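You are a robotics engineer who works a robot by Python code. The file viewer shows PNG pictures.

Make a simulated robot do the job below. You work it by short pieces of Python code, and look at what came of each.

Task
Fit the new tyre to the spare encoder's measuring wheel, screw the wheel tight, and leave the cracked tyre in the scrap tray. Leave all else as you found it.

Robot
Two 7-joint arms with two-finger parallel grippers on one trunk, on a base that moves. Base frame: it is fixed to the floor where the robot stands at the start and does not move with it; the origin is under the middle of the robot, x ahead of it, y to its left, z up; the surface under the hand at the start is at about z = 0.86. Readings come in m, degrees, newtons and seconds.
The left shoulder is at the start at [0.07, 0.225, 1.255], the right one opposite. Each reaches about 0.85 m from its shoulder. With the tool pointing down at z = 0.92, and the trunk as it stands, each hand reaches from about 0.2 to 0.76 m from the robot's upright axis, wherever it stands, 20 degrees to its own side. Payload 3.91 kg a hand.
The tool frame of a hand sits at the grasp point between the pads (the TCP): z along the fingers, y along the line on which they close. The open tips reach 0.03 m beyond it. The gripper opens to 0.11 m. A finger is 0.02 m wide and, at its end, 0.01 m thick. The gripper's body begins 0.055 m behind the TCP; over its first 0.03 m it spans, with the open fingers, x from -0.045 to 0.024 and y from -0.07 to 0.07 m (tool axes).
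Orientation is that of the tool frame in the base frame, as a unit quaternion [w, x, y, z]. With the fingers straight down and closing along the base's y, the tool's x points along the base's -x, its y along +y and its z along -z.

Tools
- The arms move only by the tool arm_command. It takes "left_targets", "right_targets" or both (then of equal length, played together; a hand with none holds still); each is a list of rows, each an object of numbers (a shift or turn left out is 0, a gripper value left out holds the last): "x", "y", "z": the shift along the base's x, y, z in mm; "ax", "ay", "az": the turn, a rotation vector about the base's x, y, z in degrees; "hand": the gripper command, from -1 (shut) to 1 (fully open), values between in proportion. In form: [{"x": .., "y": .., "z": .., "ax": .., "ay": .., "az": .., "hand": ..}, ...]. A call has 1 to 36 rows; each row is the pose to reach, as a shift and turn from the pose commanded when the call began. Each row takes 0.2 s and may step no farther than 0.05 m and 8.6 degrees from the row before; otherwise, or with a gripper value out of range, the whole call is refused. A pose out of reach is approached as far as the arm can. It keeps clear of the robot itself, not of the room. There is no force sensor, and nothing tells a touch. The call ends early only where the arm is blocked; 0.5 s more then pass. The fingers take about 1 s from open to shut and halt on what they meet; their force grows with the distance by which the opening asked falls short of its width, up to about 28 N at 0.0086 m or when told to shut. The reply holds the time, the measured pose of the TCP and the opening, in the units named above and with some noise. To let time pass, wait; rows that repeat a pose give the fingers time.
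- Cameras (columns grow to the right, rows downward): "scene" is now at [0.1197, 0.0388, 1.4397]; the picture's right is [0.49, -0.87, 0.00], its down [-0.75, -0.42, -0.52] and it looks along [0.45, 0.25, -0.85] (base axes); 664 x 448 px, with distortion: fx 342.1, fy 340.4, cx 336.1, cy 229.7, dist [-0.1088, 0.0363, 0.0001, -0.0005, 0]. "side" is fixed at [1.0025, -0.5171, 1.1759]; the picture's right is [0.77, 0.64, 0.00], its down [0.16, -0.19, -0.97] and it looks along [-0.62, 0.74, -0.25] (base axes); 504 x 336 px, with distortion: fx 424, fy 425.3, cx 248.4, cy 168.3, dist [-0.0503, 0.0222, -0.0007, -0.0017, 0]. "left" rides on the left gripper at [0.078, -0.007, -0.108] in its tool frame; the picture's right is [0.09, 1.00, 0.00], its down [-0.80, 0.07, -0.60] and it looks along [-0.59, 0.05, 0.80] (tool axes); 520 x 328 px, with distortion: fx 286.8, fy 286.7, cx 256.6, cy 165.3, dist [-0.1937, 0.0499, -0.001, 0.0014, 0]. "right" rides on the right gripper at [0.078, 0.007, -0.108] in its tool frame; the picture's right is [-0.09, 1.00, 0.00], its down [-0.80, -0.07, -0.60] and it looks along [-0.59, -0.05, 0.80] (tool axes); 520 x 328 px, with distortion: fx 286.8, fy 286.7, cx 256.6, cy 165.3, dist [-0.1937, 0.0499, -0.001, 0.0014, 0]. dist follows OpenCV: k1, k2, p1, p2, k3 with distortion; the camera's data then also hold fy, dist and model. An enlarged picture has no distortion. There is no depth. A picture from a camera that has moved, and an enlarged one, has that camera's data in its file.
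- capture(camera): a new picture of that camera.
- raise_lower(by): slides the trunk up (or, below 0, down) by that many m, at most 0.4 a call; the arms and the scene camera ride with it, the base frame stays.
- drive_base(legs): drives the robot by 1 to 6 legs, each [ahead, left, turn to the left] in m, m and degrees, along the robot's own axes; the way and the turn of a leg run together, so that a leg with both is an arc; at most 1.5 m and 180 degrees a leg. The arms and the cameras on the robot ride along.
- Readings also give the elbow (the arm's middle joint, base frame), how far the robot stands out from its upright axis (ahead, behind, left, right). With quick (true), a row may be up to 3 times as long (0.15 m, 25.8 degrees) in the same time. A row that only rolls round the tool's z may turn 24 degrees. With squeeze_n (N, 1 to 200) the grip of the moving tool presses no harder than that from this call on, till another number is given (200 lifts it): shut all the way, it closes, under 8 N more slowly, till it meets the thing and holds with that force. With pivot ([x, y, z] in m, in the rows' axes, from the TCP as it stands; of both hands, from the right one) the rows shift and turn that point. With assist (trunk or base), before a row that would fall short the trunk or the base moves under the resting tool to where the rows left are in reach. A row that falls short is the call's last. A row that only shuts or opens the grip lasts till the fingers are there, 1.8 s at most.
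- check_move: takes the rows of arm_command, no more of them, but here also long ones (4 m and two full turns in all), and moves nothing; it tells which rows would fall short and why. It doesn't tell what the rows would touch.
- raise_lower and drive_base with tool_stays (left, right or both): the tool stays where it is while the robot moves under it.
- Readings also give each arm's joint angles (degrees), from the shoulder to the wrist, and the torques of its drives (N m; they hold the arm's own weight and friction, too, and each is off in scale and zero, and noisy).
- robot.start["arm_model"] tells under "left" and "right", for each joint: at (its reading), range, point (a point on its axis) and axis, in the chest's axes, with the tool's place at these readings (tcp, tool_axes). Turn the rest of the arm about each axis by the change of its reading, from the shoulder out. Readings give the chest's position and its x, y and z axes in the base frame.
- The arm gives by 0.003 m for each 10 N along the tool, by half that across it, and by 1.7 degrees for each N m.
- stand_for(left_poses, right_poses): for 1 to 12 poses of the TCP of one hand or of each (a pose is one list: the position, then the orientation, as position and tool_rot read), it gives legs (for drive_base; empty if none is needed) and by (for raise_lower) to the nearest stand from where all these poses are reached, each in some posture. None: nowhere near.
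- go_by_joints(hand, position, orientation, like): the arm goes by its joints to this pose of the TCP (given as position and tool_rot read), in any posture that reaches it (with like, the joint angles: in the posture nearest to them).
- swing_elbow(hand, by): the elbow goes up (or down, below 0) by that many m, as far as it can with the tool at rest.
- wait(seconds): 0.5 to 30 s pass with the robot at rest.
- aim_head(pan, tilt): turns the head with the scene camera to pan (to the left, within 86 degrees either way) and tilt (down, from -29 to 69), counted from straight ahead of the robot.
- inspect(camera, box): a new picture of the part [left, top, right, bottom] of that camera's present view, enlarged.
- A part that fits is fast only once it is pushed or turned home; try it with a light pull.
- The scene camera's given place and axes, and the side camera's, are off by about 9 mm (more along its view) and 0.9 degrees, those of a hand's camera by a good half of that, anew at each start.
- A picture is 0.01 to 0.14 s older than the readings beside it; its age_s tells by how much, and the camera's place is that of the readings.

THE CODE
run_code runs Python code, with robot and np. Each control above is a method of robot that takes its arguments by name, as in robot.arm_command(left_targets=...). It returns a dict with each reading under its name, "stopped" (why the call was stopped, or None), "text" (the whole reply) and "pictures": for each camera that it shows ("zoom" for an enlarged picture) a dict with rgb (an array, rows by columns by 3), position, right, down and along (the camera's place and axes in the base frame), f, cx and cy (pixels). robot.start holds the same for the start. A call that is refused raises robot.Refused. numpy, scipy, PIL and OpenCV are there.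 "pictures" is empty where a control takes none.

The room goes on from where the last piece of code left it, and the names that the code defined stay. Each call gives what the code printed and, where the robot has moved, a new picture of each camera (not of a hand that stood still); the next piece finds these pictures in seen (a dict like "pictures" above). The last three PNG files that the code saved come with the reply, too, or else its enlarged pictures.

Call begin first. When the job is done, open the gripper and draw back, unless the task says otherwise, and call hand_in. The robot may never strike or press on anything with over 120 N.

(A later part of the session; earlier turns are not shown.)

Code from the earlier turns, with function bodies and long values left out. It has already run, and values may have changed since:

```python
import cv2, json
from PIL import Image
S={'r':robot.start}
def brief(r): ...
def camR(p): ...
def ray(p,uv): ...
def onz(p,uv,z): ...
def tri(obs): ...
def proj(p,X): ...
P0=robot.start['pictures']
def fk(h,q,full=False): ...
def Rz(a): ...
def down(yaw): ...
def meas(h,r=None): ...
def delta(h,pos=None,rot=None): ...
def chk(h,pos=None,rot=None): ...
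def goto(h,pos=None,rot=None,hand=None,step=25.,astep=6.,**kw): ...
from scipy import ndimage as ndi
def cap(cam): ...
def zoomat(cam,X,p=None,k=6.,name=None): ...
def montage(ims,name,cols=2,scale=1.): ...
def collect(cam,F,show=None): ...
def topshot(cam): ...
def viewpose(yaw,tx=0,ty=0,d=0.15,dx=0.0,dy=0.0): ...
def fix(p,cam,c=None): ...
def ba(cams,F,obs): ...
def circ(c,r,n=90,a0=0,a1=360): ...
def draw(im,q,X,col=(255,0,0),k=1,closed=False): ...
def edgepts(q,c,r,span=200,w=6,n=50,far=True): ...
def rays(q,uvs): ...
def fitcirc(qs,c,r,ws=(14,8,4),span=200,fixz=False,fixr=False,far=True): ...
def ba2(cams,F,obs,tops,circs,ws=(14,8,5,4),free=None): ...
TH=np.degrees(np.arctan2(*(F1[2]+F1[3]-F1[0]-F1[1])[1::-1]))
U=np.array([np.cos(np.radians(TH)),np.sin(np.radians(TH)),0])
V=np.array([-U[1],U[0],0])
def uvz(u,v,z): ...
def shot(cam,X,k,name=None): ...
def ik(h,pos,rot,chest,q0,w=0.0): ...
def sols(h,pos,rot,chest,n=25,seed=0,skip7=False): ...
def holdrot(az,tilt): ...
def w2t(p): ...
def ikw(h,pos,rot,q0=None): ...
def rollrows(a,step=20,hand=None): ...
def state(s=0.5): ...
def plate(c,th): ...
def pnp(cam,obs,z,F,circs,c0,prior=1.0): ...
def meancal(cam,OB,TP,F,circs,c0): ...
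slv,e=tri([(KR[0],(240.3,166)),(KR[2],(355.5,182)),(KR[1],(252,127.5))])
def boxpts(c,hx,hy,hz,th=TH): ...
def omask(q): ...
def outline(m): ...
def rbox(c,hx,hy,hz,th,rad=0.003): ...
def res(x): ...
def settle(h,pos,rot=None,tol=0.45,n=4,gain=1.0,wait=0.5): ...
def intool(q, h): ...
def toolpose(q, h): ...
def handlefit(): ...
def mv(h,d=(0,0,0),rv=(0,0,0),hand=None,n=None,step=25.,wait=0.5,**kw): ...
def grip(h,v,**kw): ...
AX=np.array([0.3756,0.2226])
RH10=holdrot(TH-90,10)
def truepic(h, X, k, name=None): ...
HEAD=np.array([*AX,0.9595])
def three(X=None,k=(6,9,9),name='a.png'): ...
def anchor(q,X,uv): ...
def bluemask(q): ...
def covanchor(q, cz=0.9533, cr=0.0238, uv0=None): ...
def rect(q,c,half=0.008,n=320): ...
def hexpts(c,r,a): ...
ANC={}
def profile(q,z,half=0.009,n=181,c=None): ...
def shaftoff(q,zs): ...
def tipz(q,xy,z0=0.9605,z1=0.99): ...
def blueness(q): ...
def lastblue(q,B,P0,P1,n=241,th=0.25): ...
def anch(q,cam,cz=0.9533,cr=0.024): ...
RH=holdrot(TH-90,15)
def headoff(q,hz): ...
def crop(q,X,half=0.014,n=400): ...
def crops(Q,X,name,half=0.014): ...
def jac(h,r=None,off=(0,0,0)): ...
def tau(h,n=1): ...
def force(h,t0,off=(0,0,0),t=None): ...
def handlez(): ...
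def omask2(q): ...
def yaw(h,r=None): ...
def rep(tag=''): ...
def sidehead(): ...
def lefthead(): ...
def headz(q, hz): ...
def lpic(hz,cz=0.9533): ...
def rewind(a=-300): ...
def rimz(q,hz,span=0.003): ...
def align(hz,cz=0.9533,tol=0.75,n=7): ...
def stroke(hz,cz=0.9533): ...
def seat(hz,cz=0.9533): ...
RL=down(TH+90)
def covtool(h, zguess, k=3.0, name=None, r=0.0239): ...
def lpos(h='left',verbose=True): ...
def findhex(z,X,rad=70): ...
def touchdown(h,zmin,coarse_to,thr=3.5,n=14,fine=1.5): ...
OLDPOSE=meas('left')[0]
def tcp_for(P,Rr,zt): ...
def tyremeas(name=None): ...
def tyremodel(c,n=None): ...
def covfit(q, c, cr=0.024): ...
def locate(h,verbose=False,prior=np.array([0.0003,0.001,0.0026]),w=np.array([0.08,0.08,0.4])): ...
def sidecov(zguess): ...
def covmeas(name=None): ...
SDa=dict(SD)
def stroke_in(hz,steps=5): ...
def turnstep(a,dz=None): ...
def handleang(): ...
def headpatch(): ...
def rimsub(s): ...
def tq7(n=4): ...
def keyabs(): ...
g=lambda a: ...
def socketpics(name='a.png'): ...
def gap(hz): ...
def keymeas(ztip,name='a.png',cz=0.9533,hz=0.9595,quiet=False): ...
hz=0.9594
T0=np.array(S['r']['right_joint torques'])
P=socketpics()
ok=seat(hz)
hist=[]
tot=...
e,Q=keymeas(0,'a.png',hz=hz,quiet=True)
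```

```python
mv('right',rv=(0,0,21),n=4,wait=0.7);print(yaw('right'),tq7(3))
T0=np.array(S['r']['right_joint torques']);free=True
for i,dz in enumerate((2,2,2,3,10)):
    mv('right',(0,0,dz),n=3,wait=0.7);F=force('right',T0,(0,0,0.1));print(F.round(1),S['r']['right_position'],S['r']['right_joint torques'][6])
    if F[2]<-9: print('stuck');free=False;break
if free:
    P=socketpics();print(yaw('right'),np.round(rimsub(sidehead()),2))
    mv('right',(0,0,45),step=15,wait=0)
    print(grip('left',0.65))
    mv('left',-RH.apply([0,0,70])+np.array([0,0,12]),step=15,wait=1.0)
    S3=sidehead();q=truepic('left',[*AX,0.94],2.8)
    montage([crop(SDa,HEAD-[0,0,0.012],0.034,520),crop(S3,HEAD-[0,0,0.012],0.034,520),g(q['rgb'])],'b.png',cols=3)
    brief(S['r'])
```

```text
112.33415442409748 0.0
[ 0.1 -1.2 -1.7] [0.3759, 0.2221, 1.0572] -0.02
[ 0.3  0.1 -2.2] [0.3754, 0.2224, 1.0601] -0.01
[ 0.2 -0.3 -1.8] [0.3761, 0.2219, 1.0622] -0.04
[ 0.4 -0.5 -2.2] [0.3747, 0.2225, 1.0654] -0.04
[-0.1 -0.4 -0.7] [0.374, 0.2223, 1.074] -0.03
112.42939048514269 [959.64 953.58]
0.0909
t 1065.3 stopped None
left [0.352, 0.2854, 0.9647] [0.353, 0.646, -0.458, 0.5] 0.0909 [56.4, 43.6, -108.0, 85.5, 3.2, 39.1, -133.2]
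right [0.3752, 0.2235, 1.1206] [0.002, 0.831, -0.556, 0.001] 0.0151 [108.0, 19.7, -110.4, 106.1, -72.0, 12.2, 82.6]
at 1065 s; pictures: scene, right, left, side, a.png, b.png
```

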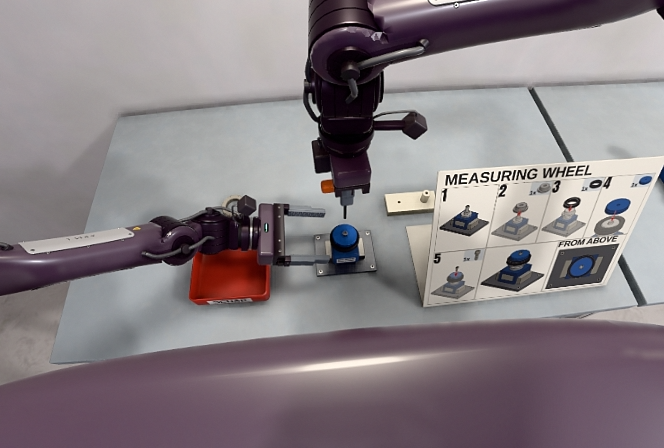

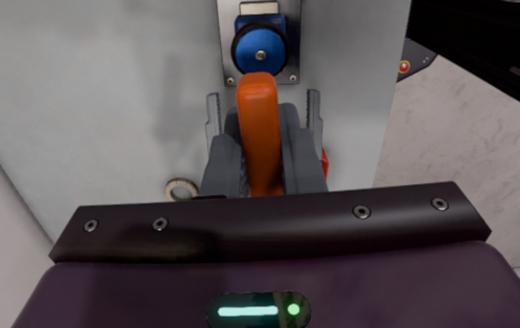

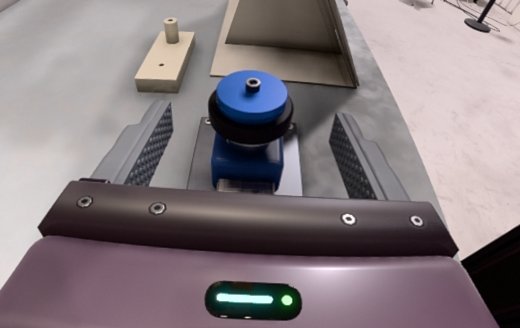

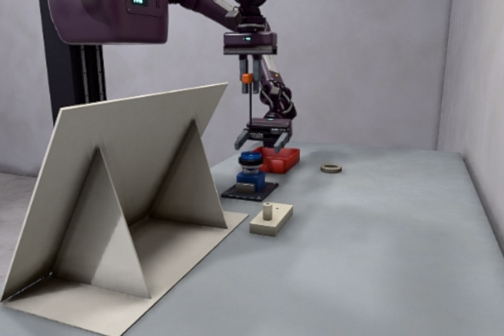

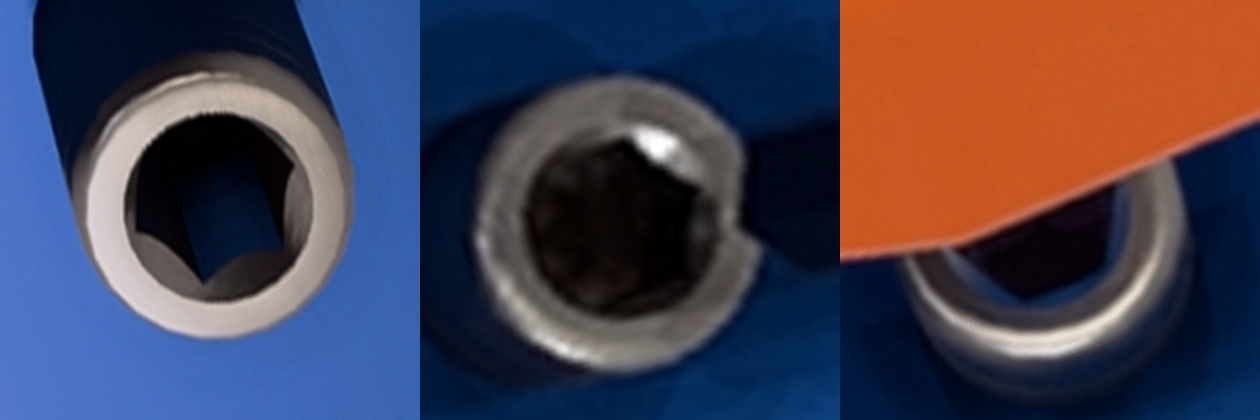

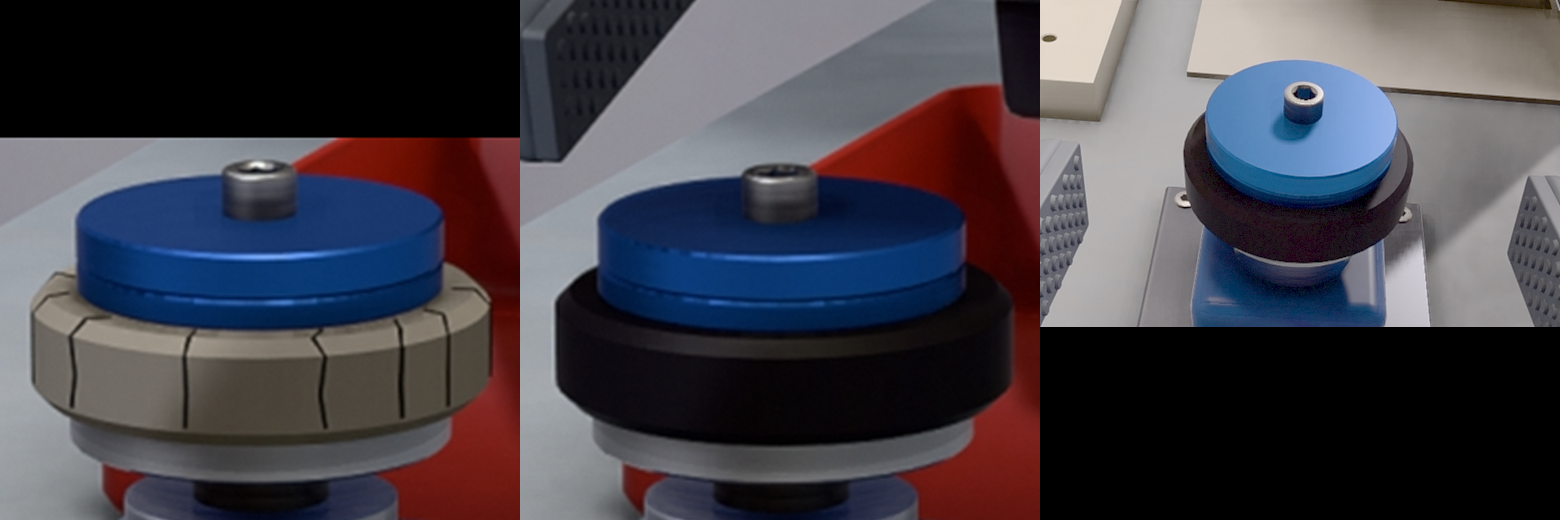

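```python
goto('right',uvz(0.50,0.05,1.13),down(TH+180),astep=8)
goto('right',uvz(0.541,-0.015,1.12),down(TH+270),astep=8)
goto('right',uvz(0.541,-0.015,1.030),down(TH+270),step=15);state(0.5)
goto('right',uvz(0.5405,-0.118,1.028),down(TH+270),step=10);state(0.8);brief(S['r']);print(S['r']['right_elbow'])
mv('left',(0,0,50),step=15,wait=0)
pos=uvz(0.54,0.07,1.0);print(chk('left',pos,RH10))
goto('left',uvz(0.54,0.14,1.01),RH10,step=20);goto('left',pos,RH10,step=15);state(1.0)
robot.aim_head(pan=-15,tilt=55)
X=slv+[0,0,0.005]
P=[truepic('left',X,6),shot('scene',X,9),shot('side',X,9),truepic('right',slv,5)]
montage([p['rgb'] for p in P],'a.png')
```

```text
t 1076.7 stopped None
left [0.3526, 0.2831, 0.9657] [0.352, 0.646, -0.457, 0.5] 0.0909 [56.4, 43.6, -108.0, 85.6, 3.3, 39.0, -133.2]
right [0.5504, 0.0738, 1.0278] [-0.001, 0.574, 0.819, 0.001] 0.0151 [100.0, 36.0, -124.6, 82.7, -62.1, 11.4, -133.2]
[0.3882, -0.1359, 1.4204]
every row is in reach
at 1085 s; pictures: scene, right, left, side, a.png
```

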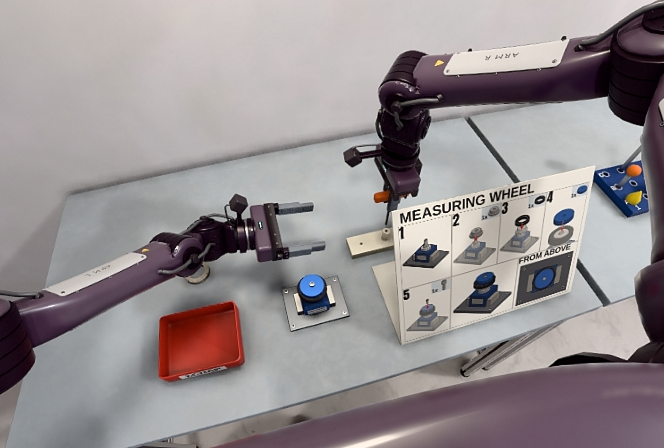

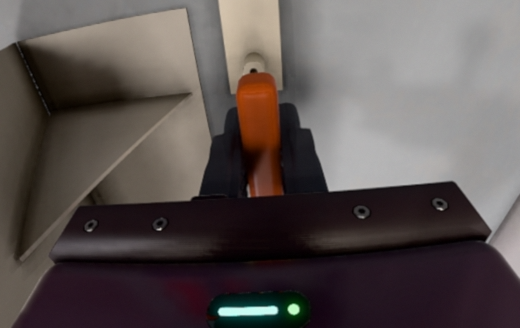

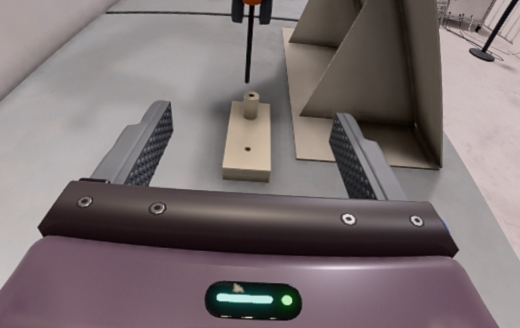

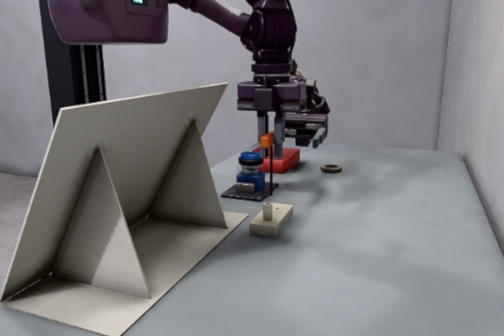

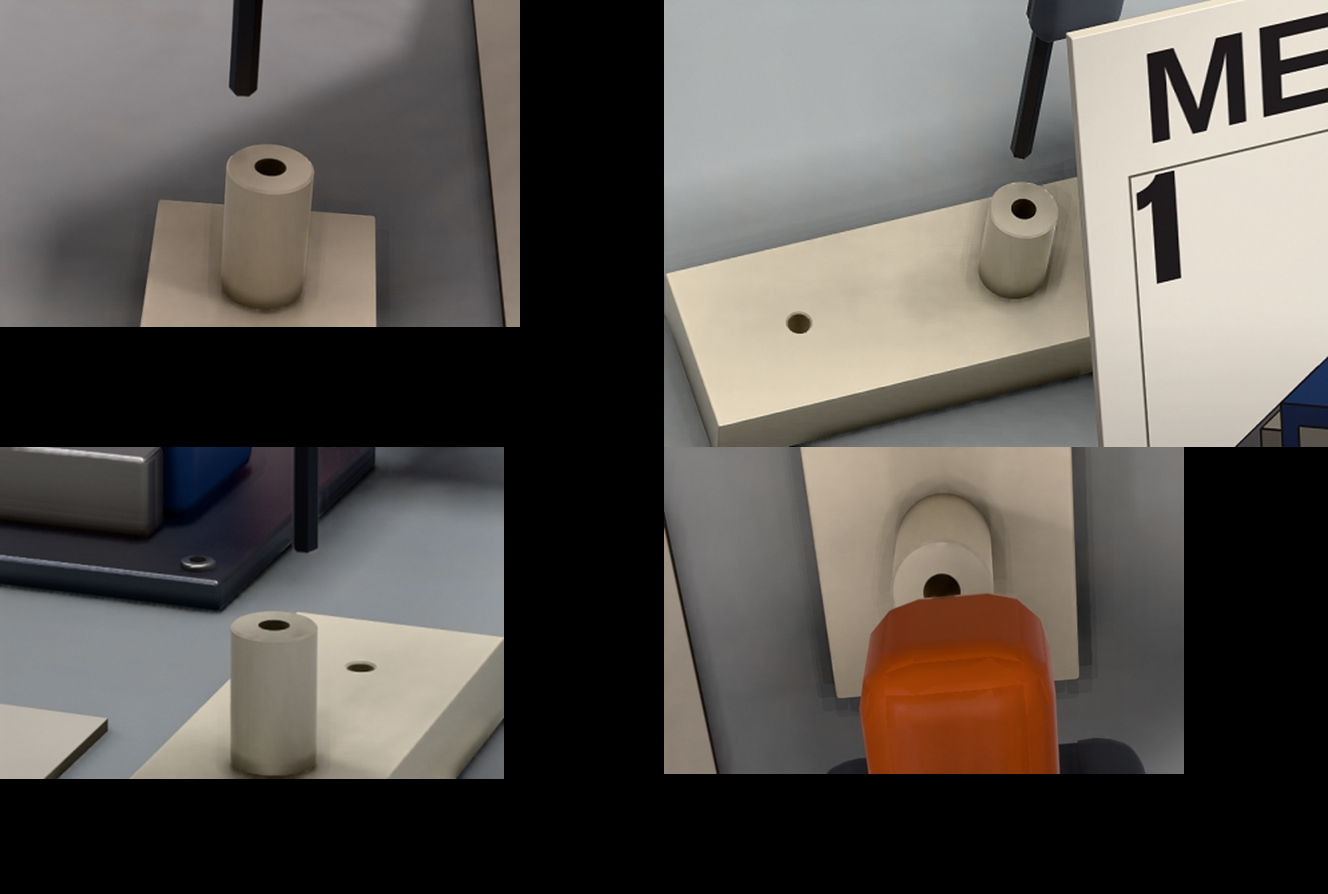

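```python
Pa=[anchor(p,slv,uv) for p,uv in zip(P,[(270,167),(359.5,208.5),(274,178)])]
T,e=tri(list(zip(Pa,[(243,91),(357,152),(306,101)])));print((T-slv)*1000,w2t(T-slv)*1000,e)
ANS={c:pa['position']-p['position'] for c,p,pa in zip(('left','scene','side'),P,Pa)}
TIPZ0=S['r']['right_position'][2]-T[2];print(TIPZ0)
def slvmeas(name=None):
    X=slv+[0,0,0.005];Ps=[truepic('left',X,6),shot('scene',X,9),shot('side',X,9)];Qs=[];A=[];b=[]
    zt=S['r']['right_position'][2]-TIPZ0
    for q,cam in zip(Ps,('left','scene','side')):
        q=dict(q);q['position']=q['position']+ANS[cam]
        # lateral middle of the sleeve's own hole, if the key does not hide it; else its outline
        gr=cv2.cvtColor(q['rgb'],cv2.COLOR_RGB2GRAY);lab,n=ndi.label(gr<45);uv=proj(q,slv)[0];s=q['f']/np.linalg.norm(slv-q['position'])*1e-3
        for i in range(1,n+1):
            m=lab==i;a=m.sum()/s/s
            if 5<a<36:
                cy,cx=ndi.center_of_mass(m)
                if np.hypot(cx-uv[0],cy-uv[1])<3.5*s:
                    q2=anchor(q,slv,(cx,cy));ANS[cam]=ANS[cam]+q2['position']-q['position'];q=q2;break
        else: print('  hole hidden in',cam)
        Qs.append(q);offs=[]
        for z in max(zt,slv[2])+np.arange(0.005,0.0111,0.001):
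            pr=profile(q,z,half=0.011,n=221,c=np.array([slv[0],slv[1],z]))
            if pr is None: continue
            s_,gg,l=pr;d=ndi.gaussian_filter1d(gg,1.5,order=1);best=None
            for w in range(42,62):
                sc=np.minimum(-d[:-w],d[w:])+0.25*(-d[:-w]+d[w:]);i=sc.argmax()
                if best is None or sc[i]>best[0]: best=(sc[i],(s_[i]+s_[i+w])/2)
            offs.append(best[1])
        w={'left':1,'scene':1,'side':0.3}[cam] if np.std(offs)<0.0003 else 0.01
        A.append(l[:2]*w);b.append(np.median(offs)*w)
    xy,*_=np.linalg.lstsq(np.array(A),np.array(b),rcond=None)
    if name: crops(Qs,slv+[0,0,0.003],name,half=0.018)
    return np.r_[xy,zt-slv[2]]*1000
e=slvmeas();print(e)
mv('right',(-e[0],-e[1],-(e[2]-9)),n=4,wait=0.8)
for i in range(6):
    e=slvmeas('a.png');print(e)
    if np.hypot(*e[:2])<0.6 and e[2]<3.5: break
    gn=0.8 if np.hypot(*e[:2])>1.5 else 0.5
    mv('right',(-e[0]*gn,-e[1]*gn,-(e[2]-2.2)*0.8),n=2,wait=0.8)
```

```text
[ 5.7751  2.8518 17.1238] [ 6.4004  0.7211 17.1238] [0.17, 0.14, 0.13]
0.09906577540191852
[ 6.0636  2.3548 17.1238]
[-0.8098 -0.8733 10.4238]
  hole hidden in left
  hole hidden in scene
[-1.8757  0.3798  5.4238]
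  hole hidden in left
  hole hidden in scene
  hole hidden in side
[ 0.4743  0.1728 -0.1762]
at 1089 s; pictures: scene, right, side, a.png
```

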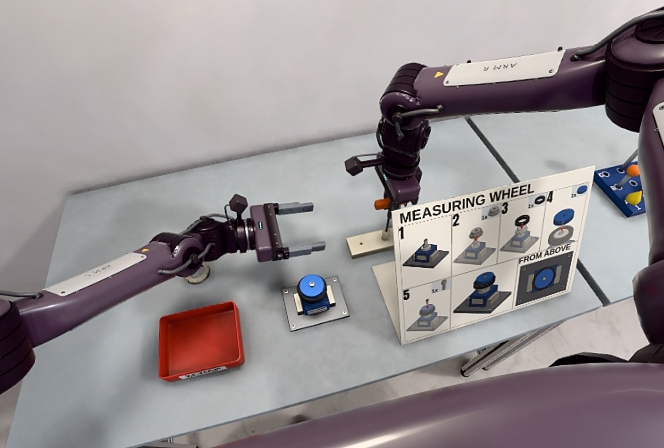

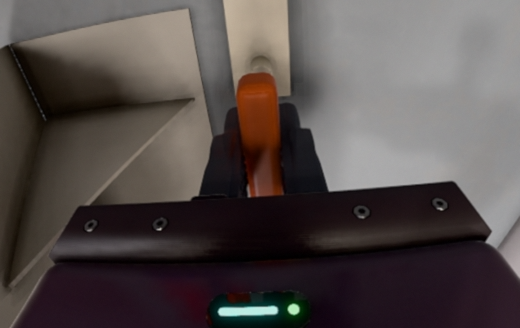

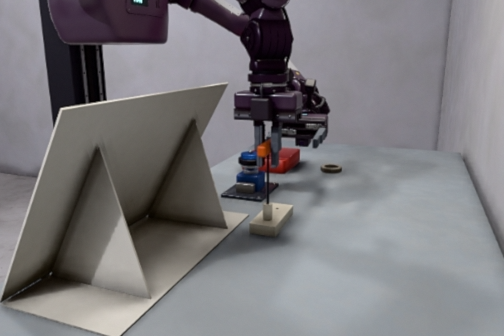

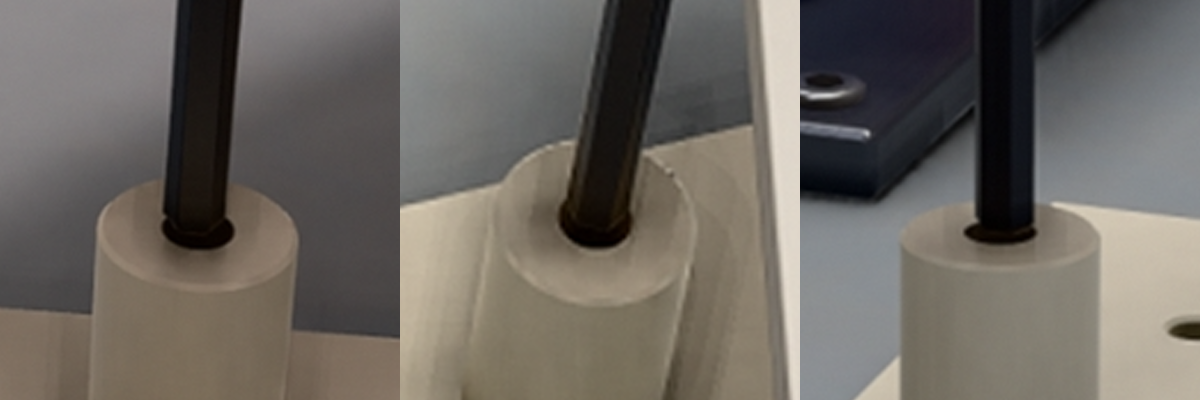

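```python
T0=tau('right',1);ims=[]
mv('right',(-0.4,-0.15,-2),n=3,wait=0.7)
for i in range(14):
    F=force('right',T0,(0,0,0.1));dep=(slv[2]-(S['r']['right_position'][2]-TIPZ0))*1000
    print('depth %.1f'%dep,F.round(1),S['r']['right_position'])
    if F[2]>4.5 or dep>33: break
    d=np.clip(F[:2]*0.15,-0.6,0.6)*(np.abs(F[:2])>1.5)
    mv('right',(d[0],d[1],-2.5 if dep<6 else(-5 if dep<23 else -1.8)),n=3,wait=0.7)
a=shot('side',[0.548,0.08,0.94],4);b=truepic('left',slv+[0,0,0.01],3)
montage([a['rgb'],b['rgb']],'a.png')
```

```text
depth 0.9 [ 0.3  0.  -0.4] [0.5456, 0.0699, 1.0097]
depth 3.0 [ 1.   0.6 -0.5] [0.5447, 0.0686, 1.0076]
depth 3.8 [ 0.2 -0.1 -0.1] [0.5444, 0.0689, 1.0068]
depth 8.0 [-0.4  1.1 -0.2] [0.5453, 0.0707, 1.0026]
depth 13.8 [ 0.5  2.6 -0.5] [0.5445, 0.0693, 0.9968]
depth 19.2 [-0.2  1.2 -0.2] [0.5462, 0.0706, 0.9914]
depth 24.2 [ 0.2  0.1 -0.3] [0.5467, 0.0708, 0.9864]
depth 25.3 [ 0.3  0.4 -0.7] [0.5448, 0.07, 0.9853]
depth 25.9 [ 1.2  1.1 -0.9] [0.5452, 0.07, 0.9847]
depth 28.4 [ 1.2 -0.3 -1. ] [0.5445, 0.0707, 0.9822]
depth 29.6 [1.3 0.1 2. ] [0.5442, 0.0701, 0.981]
depth 29.6 [ 0.8 -0.2  4.4] [0.5444, 0.0703, 0.981]
depth 29.7 [0.2 0.1 8.3] [0.5444, 0.0701, 0.9809]
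at 1110 s; pictures: scene, right, side, a.png
```

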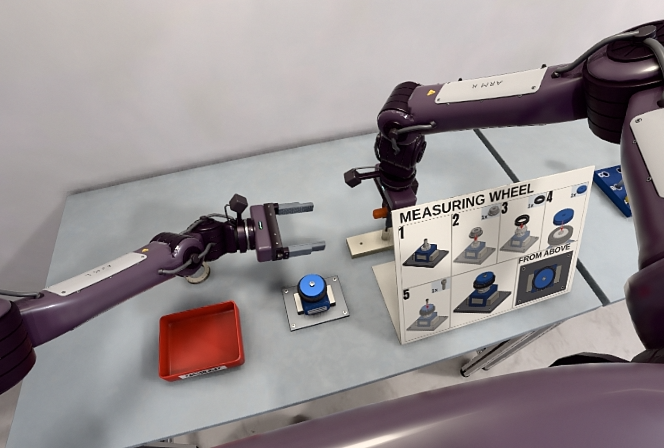

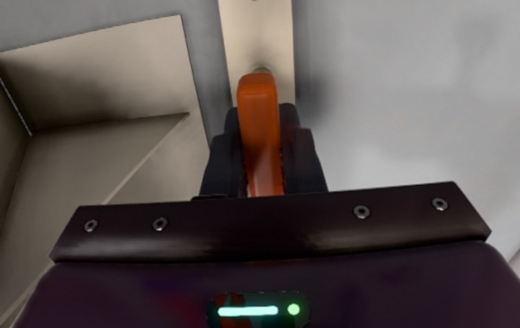

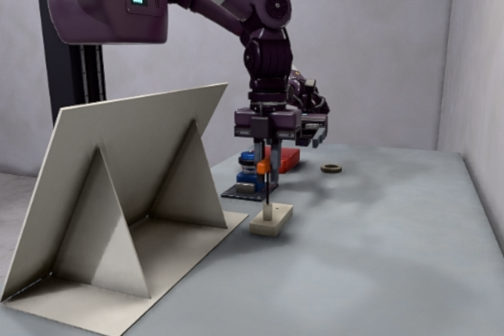

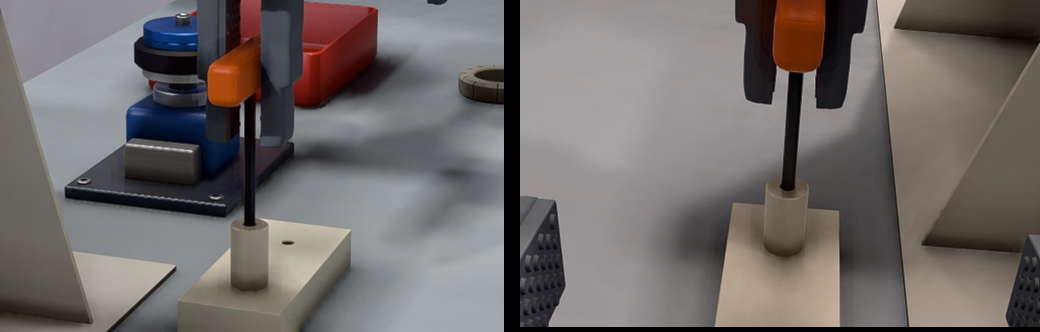

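```python
mv('right',(0,0,2.6),n=2,wait=0.6)
print(grip('right',-0.6),grip('right',0.0))
mv('left',120*V+np.array([0,0,60]),step=20,wait=0)
mv('right',(0,0,58),n=6,wait=0.4)
mv('right',100*V,step=15,wait=0)
mv('right',(0,0,200),step=25,wait=0)
r=goto('right',uvz(0.52,-0.12,1.25),down(TH+200),hand=1.0,astep=8);state(0.5);brief(S['r'])
robot.aim_head(pan=5,tilt=60)
shot('side',[0.548,0.08,0.94],4,'a.png');
```

```text
0.0218 0.0547
Traceback (most recent call last):
  File "code111", line 5, in <module>
    mv('right',(0,0,58),n=6,wait=0.4)
    ~~^^^^^^^^^^^^^^^^^^^^^^^^^^^^^^^
  File "code39", line 4, in mv
    if wait: r2=state(wait)
                ~~~~~^^^^^^
  File "code28", line 3, in state
    r=robot.wait(seconds=s);S['r']=r;return r
Refused: 0.4 is not a number from 0.5 to 30
at 1118 s; pictures: scene, right, left, side
```

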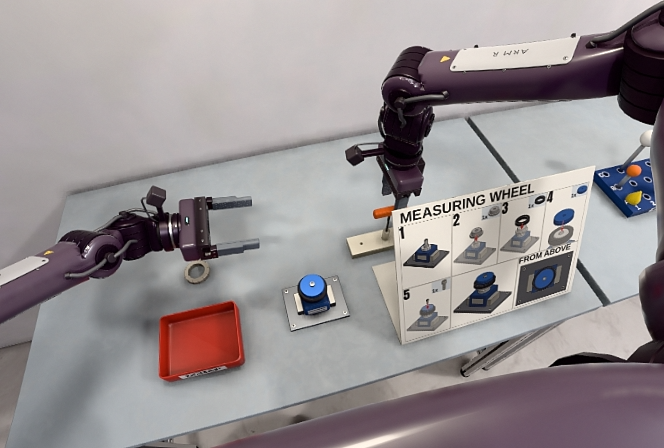

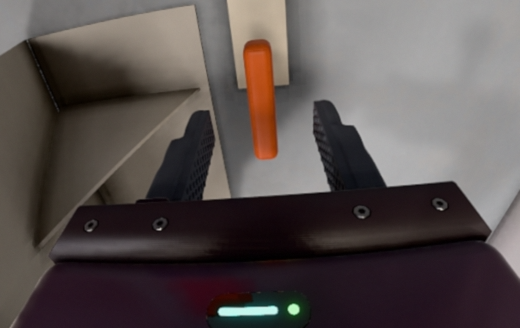

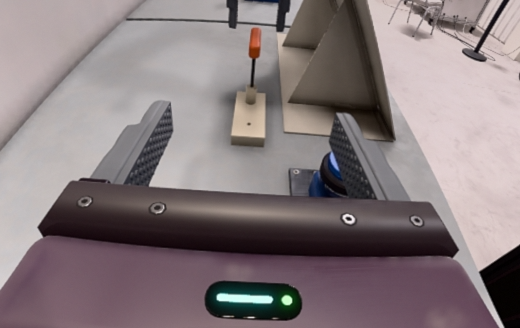

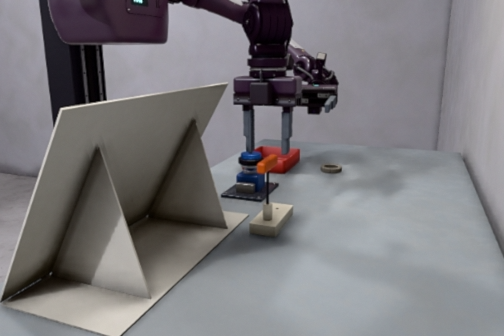

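```python
state(0.5)
mv('right',100*V+8*U,step=15,wait=0)
mv('right',(0,0,190),step=25,wait=0)
pos=uvz(0.52,-0.13,1.25);print(chk('right',pos,down(TH+200)))
r=goto('right',pos,down(TH+200),hand=1.0,astep=8);state(0.5)
robot.aim_head(pan=8,tilt=60)
pos=np.array([*OLDPOSE[:2],1.02]);print(chk('left',pos,RL),chk('left',OLDPOSE,RL))
goto('left',pos,RL,hand=0.65,astep=6);state(0.5)
print(chk('left',OLDPOSE,RL))
goto('left',[*OLDPOSE[:2],0.935],RL,step=15);state(1.0);brief(S['r'])
q=truepic('left',[*OLDPOSE[:2],0.871],2.5)
x,m=fitcirc([q],[*OLDPOSE[:2],0.870],0.0298,ws=(14,8,4),span=170,fixz=True,fixr=True);print(x,m,OLDPOSE)
im=q['rgb'].copy();draw(im,q,circ(x[:3],x[3]),(0,255,0));Image.fromarray(im).save('a.png')
```

```text
every row is in reach
every row is in reach every row is in reach
every row is in reach
t 1134.8 stopped None
left [0.4286, 0.5087, 0.9354] [0.0, 0.818, -0.575, 0.0] 0.0909 [86.3, 22.0, -125.6, 62.2, -54.7, 13.0, -134.3]
right [0.5334, 0.0509, 1.2483] [-0.003, 0.94, 0.342, 0.0] 0.1098 [133.7, 38.5, -130.7, 93.1, -77.6, 32.2, -64.2]
[0.427  0.5087 0.87   0.0298] 0.44381922393751244 [0.4293 0.5069 0.8902]
at 1135 s; pictures: scene, right, left, side, a.png
```

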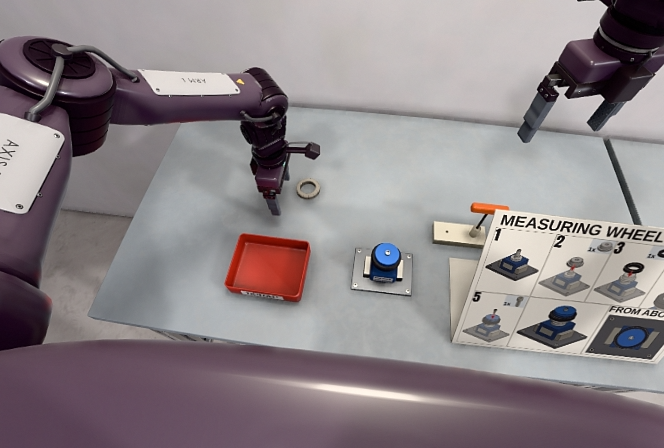

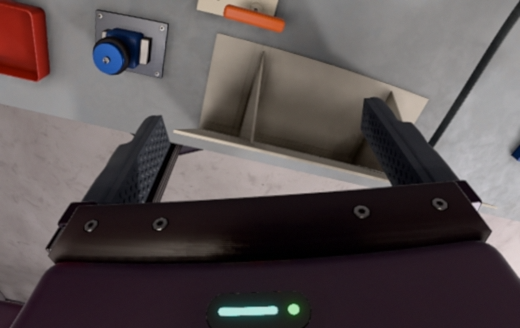

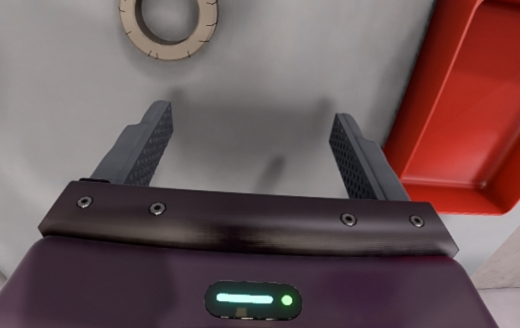

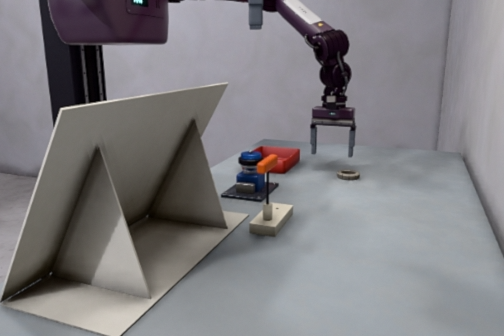

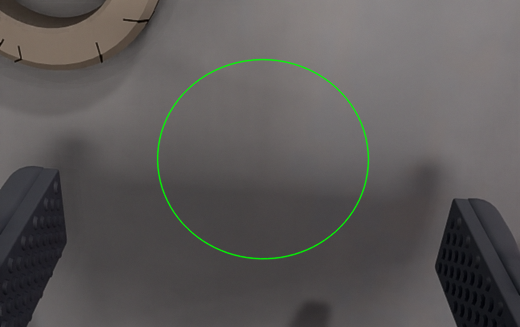

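```python
print(S['r']['chest position'],S['r']['left_elbow'],S['r']['robot x, y, heading'])
ps=cap('side');ps['position']=ps['position']+ANC['side']
print('side then',onz(ps,(331,168),0.872),'now',onz(ps,(348,174),0.872))
p=cap('left');pt,qt=meas('left');t=intool(p,'left');pl=dict(p);pl['position']=pt+qt.apply(t['position']);pl['right'],pl['down'],pl['along']=(qt.as_matrix()@camR(t)).T
c=onz(pl,(168,12),0.872);print('left cam',c,w2t(c),np.linalg.norm(c[:2]-OLDPOSE[:2]))
a=P0['side']['rgb'].astype(int);b=ps['rgb'].astype(int)
montage([P0['side']['rgb'],ps['rgb']],'a.png',scale=1.5)
mv('left',(0,0,30),n=3,wait=0)
pos=np.array([c[0],c[1],0.965]);print(chk('left',pos,RL))
goto('left',pos,RL,step=15);state(1.0);brief(S['r'])
q=truepic('left',[c[0],c[1],0.871],2.5)
x,m=fitcirc([q],[c[0],c[1],0.870],0.0298,ws=(20,12,6,4),span=170,fixz=True,fixr=True);print(x,m)
im=q['rgb'].copy();draw(im,q,circ(x[:3],x[3]),(0,255,0));Image.fromarray(im).save('b.png')
```

```text
[-0.0371, 0.122, 1.3865] [0.1819, 0.5449, 1.3545] [-0.0419, 0.1158, 19.7]
side then [0.4355 0.5032 0.872 ] now [0.5019 0.4762 0.872 ]
left cam [0.4973 0.4778 0.872 ] [0.63   0.2805 0.872 ] 0.07399347814155055
every row is in reach
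t 1139.1 stopped None
left [0.4985, 0.4762, 0.9657] [0.0, 0.818, -0.575, 0.0] 0.0909 [85.3, 5.7, -127.8, 39.8, -59.4, 24.8, -137.3]
right [0.5336, 0.0505, 1.2482] [-0.003, 0.94, 0.342, 0.0] 0.1098 [133.7, 38.5, -130.7, 93.2, -77.7, 32.2, -64.2]
[0.4984 0.4772 0.87   0.0298] 0.12945956748911316
at 1139 s; pictures: scene, left, side, a.png, b.png
```

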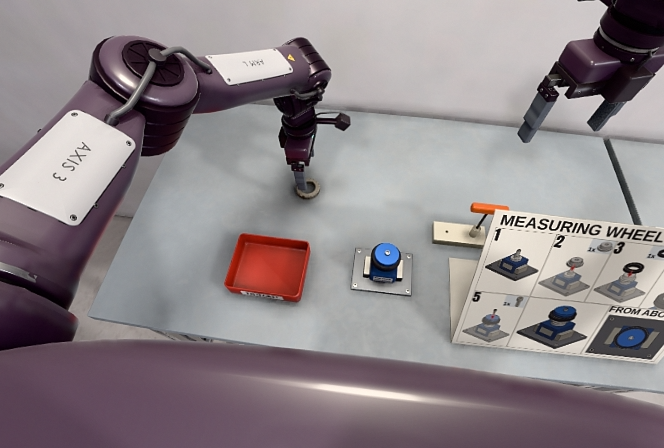

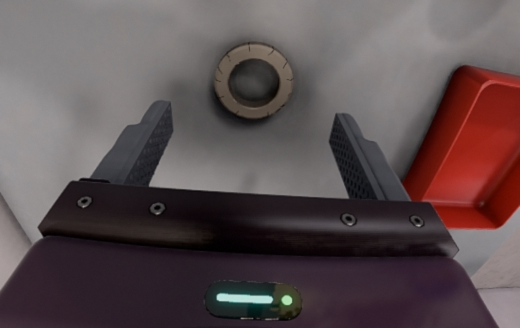

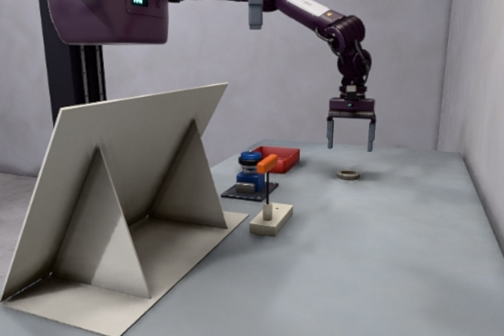

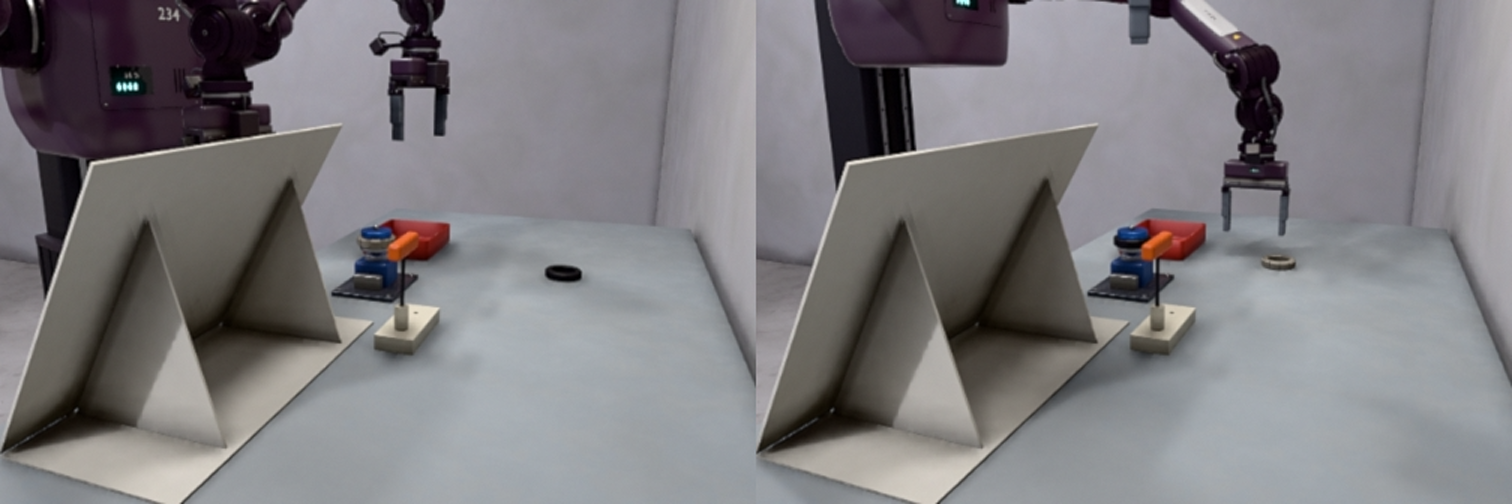

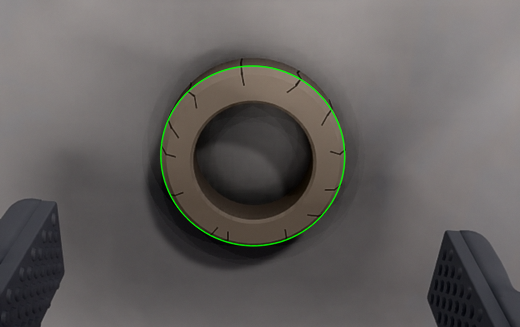

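```python
mv('left',(0,0,60),n=3,wait=0)
r=robot.raise_lower(by=-0.06);S['r']=r;state(0.5);brief(S['r'])
c=x[:3].copy()
print(chk('left',[c[0],c[1],0.891],RL))
def oldfit(c,name=None):
    q=truepic('left',c,2.2);x,m=fitcirc([q],c,0.0298,ws=(14,8,4),span=170,fixz=True,fixr=True)
    if name:
        im=q['rgb'].copy();draw(im,q,circ(x[:3],x[3]),(0,255,0));Image.fromarray(im).save(name)
    return x[:3],m
goto('left',[c[0],c[1],0.925],RL,step=12);state(0.8)
c2,m=oldfit(c,'a.png');print(c2,m,S['r']['left_position'])
```

```text
t 1142.0 stopped None
left [0.4974, 0.4773, 0.966] [0.0, 0.818, -0.575, 0.0] 0.0909 [92.7, 10.0, -124.6, 48.7, -64.5, 23.7, -136.5]
right [0.5332, 0.0501, 1.19] [-0.003, 0.94, 0.342, -0.001] 0.1098 [134.0, 38.3, -131.5, 93.4, -76.8, 32.5, -63.9]
every row is in reach
[0.4985 0.479  0.87  ] 0.1316799580958674 [0.4983, 0.4804, 0.9248]
at 1144 s; pictures: scene, right, left, side, a.png
```

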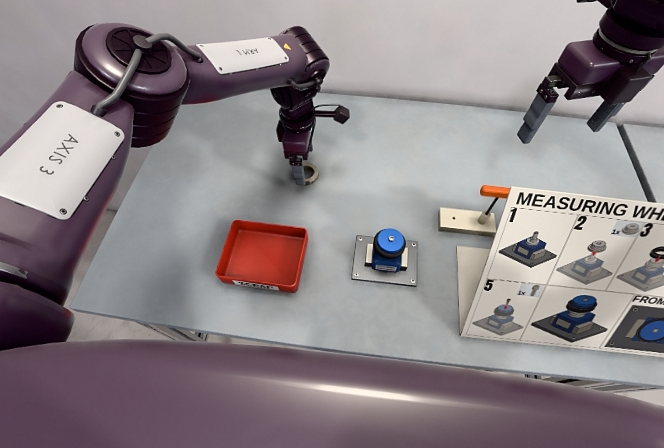

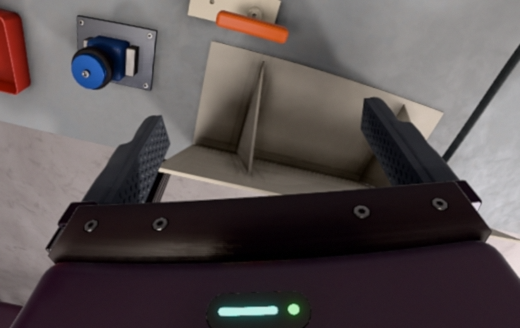

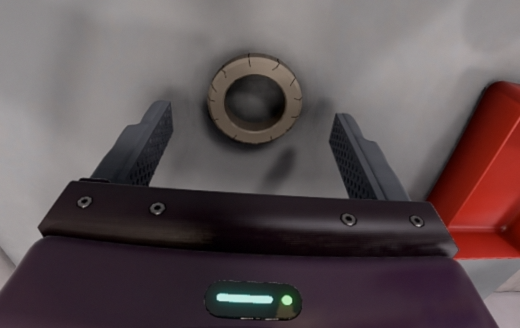

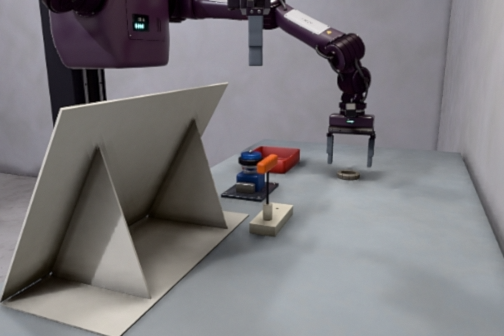

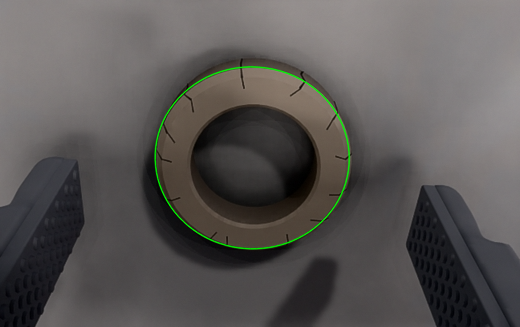

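```python
mv('left',(np.array([c2[0],c2[1]-0.001,0.8925])-meas('left')[0])*1000,n=6,wait=0.8);print(S['r']['left_position'])
w=grip('left',0.25);w=grip('left',-1);print(w);OG=meas('left')[0];print(OG)
assert 0.056<w<0.061
mv('left',(0,0,90),step=12,wait=0.5)
pos=uvz(0.41,0.325,0.985);print(chk('left',pos,RL))
goto('left',pos,RL,step=15);state(1.0);brief(S['r'])
sc=shot('scene',uvz(0.41,0.325,0.88),4,'a.png')
p=cap('left');pt,qt=meas('left');t=intool(p,'left');pl=dict(p);pl['position']=pt+qt.apply(t['position']);pl['right'],pl['down'],pl['along']=(qt.as_matrix()@camR(t)).T
im=cv2.resize(p['rgb'],None,fx=2,fy=2);draw(im,pl,circ([pos[0],pos[1],0.864],0.03),(0,255,0),k=2);Image.fromarray(im).save('b.png')
```

```text
[0.4997, 0.4764, 0.8924]
0.0581
[0.4995 0.4764 0.8923]
every row is in reach
t 1158.3 stopped None
left [0.2752, 0.4444, 0.985] [0.002, 0.82, -0.573, 0.002] 0.0581 [101.4, 47.4, -119.7, 115.6, -67.2, -2.0, -113.6]
right [0.5322, 0.0519, 1.1911] [-0.003, 0.94, 0.342, -0.001] 0.1098 [133.9, 38.2, -131.6, 93.1, -76.8, 32.5, -64.0]
at 1158 s; pictures: scene, left, side, a.png, b.png
```

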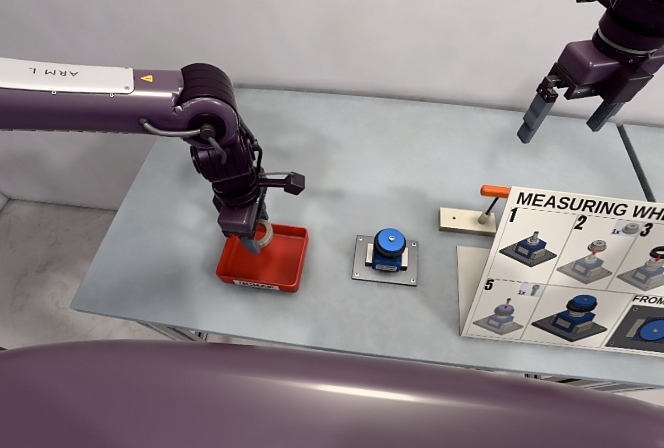

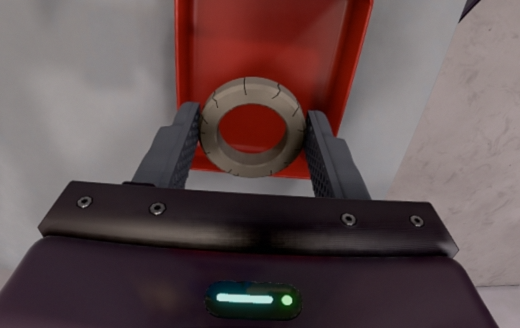

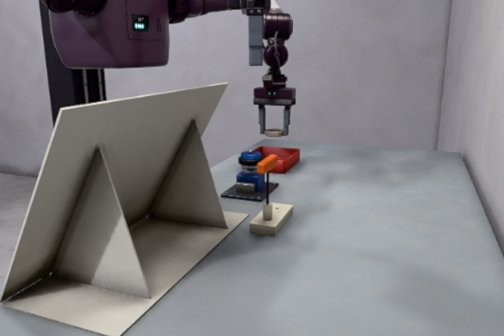

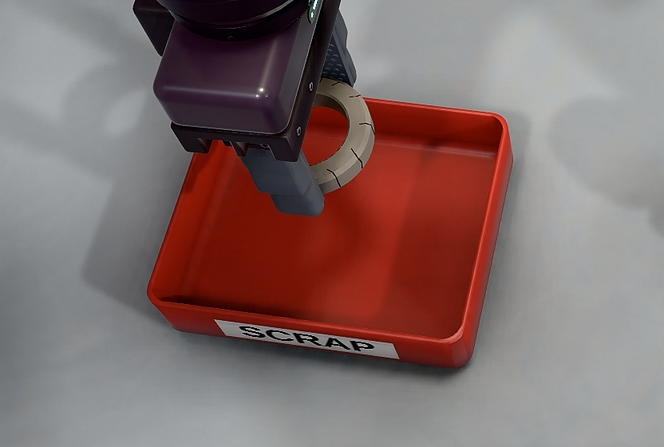

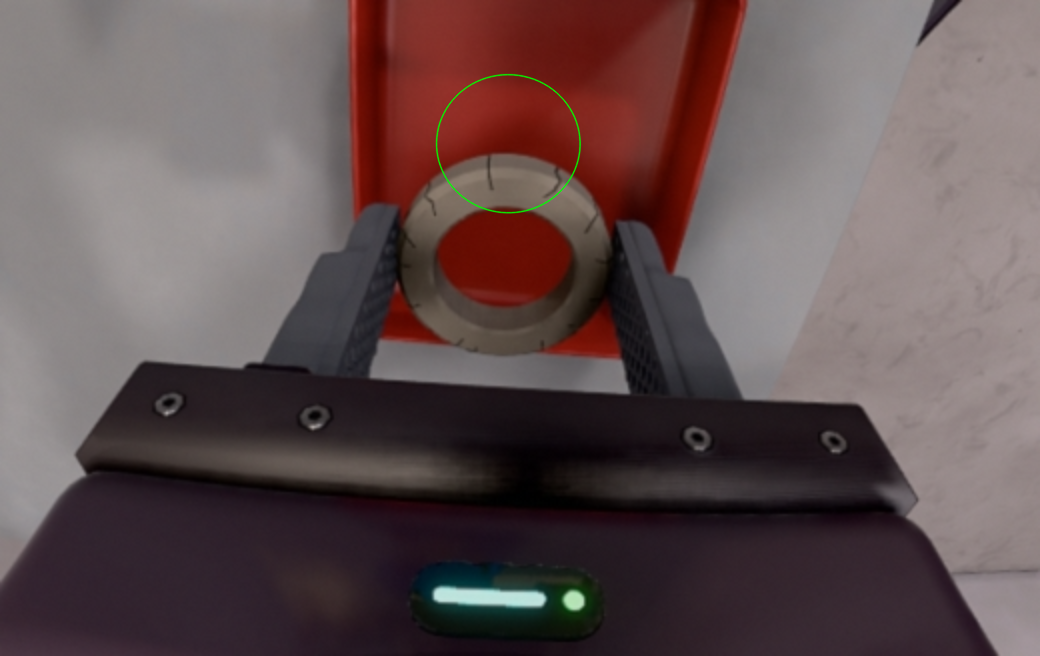

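```python
print(w2t(onz(pl,(176,50),0.898)),w2t(onz(pl,(358,50),0.898)),w2t(onz(pl,(250,174),0.898)))
ps=cap('scene');ps['position']=ps['position']+ANC['scene']
cs_=[w2t(onz(ps,uv,0.898)) for uv in [(232,220),(308,229),(297,285),(216,275)]];print(np.array(cs_),np.mean(cs_,0))
tc=np.mean(cs_,0);RT=down(TH+180)
pos=uvz(0.402,tc[1],0.975);print(chk('left',pos,RT),chk('left',uvz(0.402,tc[1],0.895),RT))
goto('left',pos,RT,astep=7);state(0.5)
goto('left',uvz(0.402,tc[1],0.935),RT,step=10);state(0.8)
Image.fromarray(cap('left')['rgb']).save('a.png');shot('scene',uvz(0.41,0.325,0.88),4,'b.png');
```

```text
[0.4661 0.3009 0.898 ] [0.3396 0.2887 0.898 ] [0.406  0.4051 0.898 ]
[[0.4644 0.4114 0.898 ]
 [0.4641 0.2482 0.898 ]
 [0.3406 0.2476 0.898 ]
 [0.3386 0.4073 0.898 ]] [0.4019 0.3286 0.898 ]
every row is in reach every row is in reach
at 1164 s; pictures: scene, left, side, a.png, b.png
```

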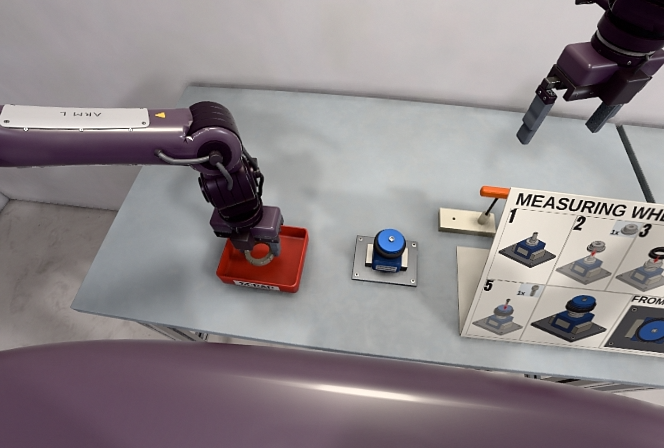

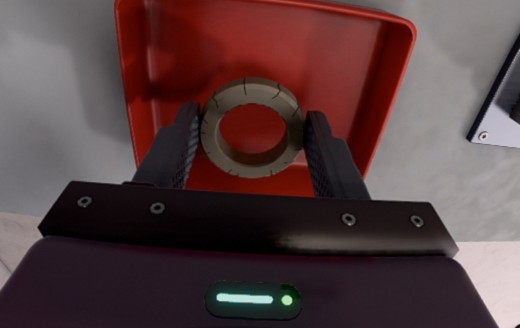

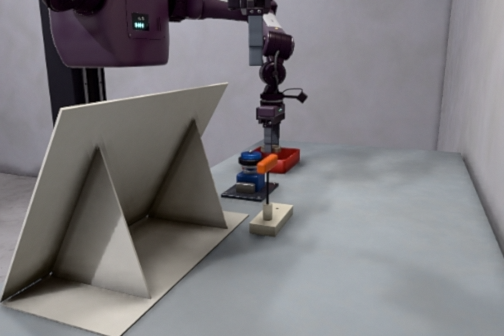

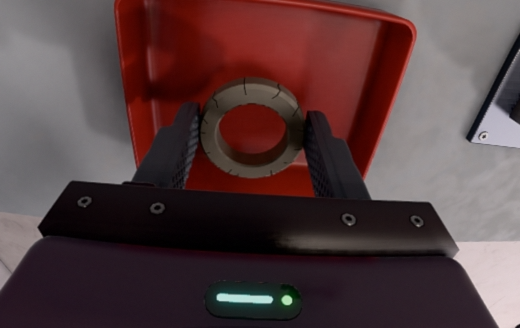

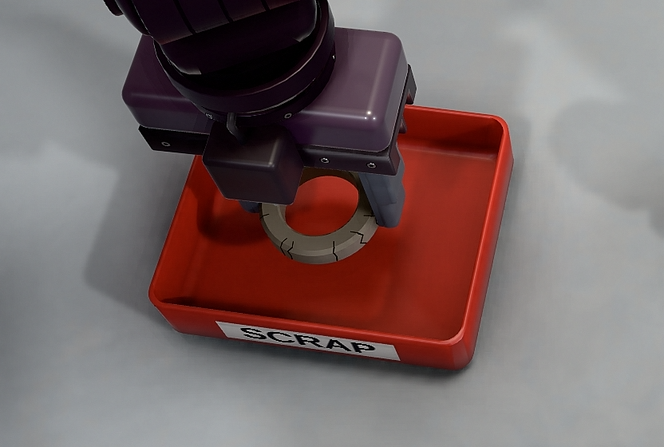

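```python
mv('left',(0,0,-22),n=4,wait=0.6)
ok=touchdown('left',0.890,0.901,thr=3.0,n=14);print(ok)
mv('left',(0,0,0.8),n=1)
print(grip('left',0.2),grip('left',0.4))
mv('left',(0,0,80),step=12,wait=0.5)
TRAYPIC=cap('left');Image.fromarray(TRAYPIC['rgb']).save('a.png')
mv('left',(0,0,70),hand=1.0,step=20,wait=0)
pos=uvz(0.45,0.47,1.10);print(chk('left',pos,RT))
goto('left',pos,RT,step=20);state(0.5)
r=robot.raise_lower(by=0.06);S['r']=r;state(2.0);brief(S['r'])
robot.aim_head(pan=0,tilt=60)
a=shot('scene',uvz(0.402,0.328,0.87),5);b=shot('scene',[*AX,0.92],6);c=shot('side',[*AX,0.925],7);d=shot('side',[0.548,0.08,0.94],4)
montage([a['rgb'],b['rgb'],c['rgb'],d['rgb']],'b.png');print(np.round(rimsub(sidehead()),2))
```

```text
[0.2672, 0.4466, 0.9107] [ 0.3  0.1 -1.5]
   [0.2669, 0.4463, 0.9031] [ 0.5 -0.3 -0.7]
   [0.2674, 0.4457, 0.902] [ 0.5 -0.1 -0.9]
   [0.2661, 0.4474, 0.9004] [ 0.7 -0.3 -1.3]
   [0.2659, 0.4464, 0.8987] [ 0.6 -0.1 -1.4]
   [0.2675, 0.4458, 0.8965] [ 0.6 -0.5 -1.8]
   [0.2674, 0.4463, 0.8962] [0.1 0.8 1.6]
   [0.2674, 0.4463, 0.8961] [0.  0.3 3.5]
True
0.0664 0.077
every row is in reach
t 1191.6 stopped None
left [0.2664, 0.5998, 1.1577] [0.002, 0.985, 0.175, -0.001] 0.11 [123.6, 63.9, -125.8, 106.1, -81.0, 12.3, -51.0]
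right [0.5334, 0.0525, 1.2498] [-0.003, 0.94, 0.342, -0.001] 0.1098 [133.7, 38.2, -131.6, 93.2, -76.5, 32.3, -63.8]
[959.68 953.94]
at 1193 s; pictures: scene, right, left, side, a.png, b.png
```

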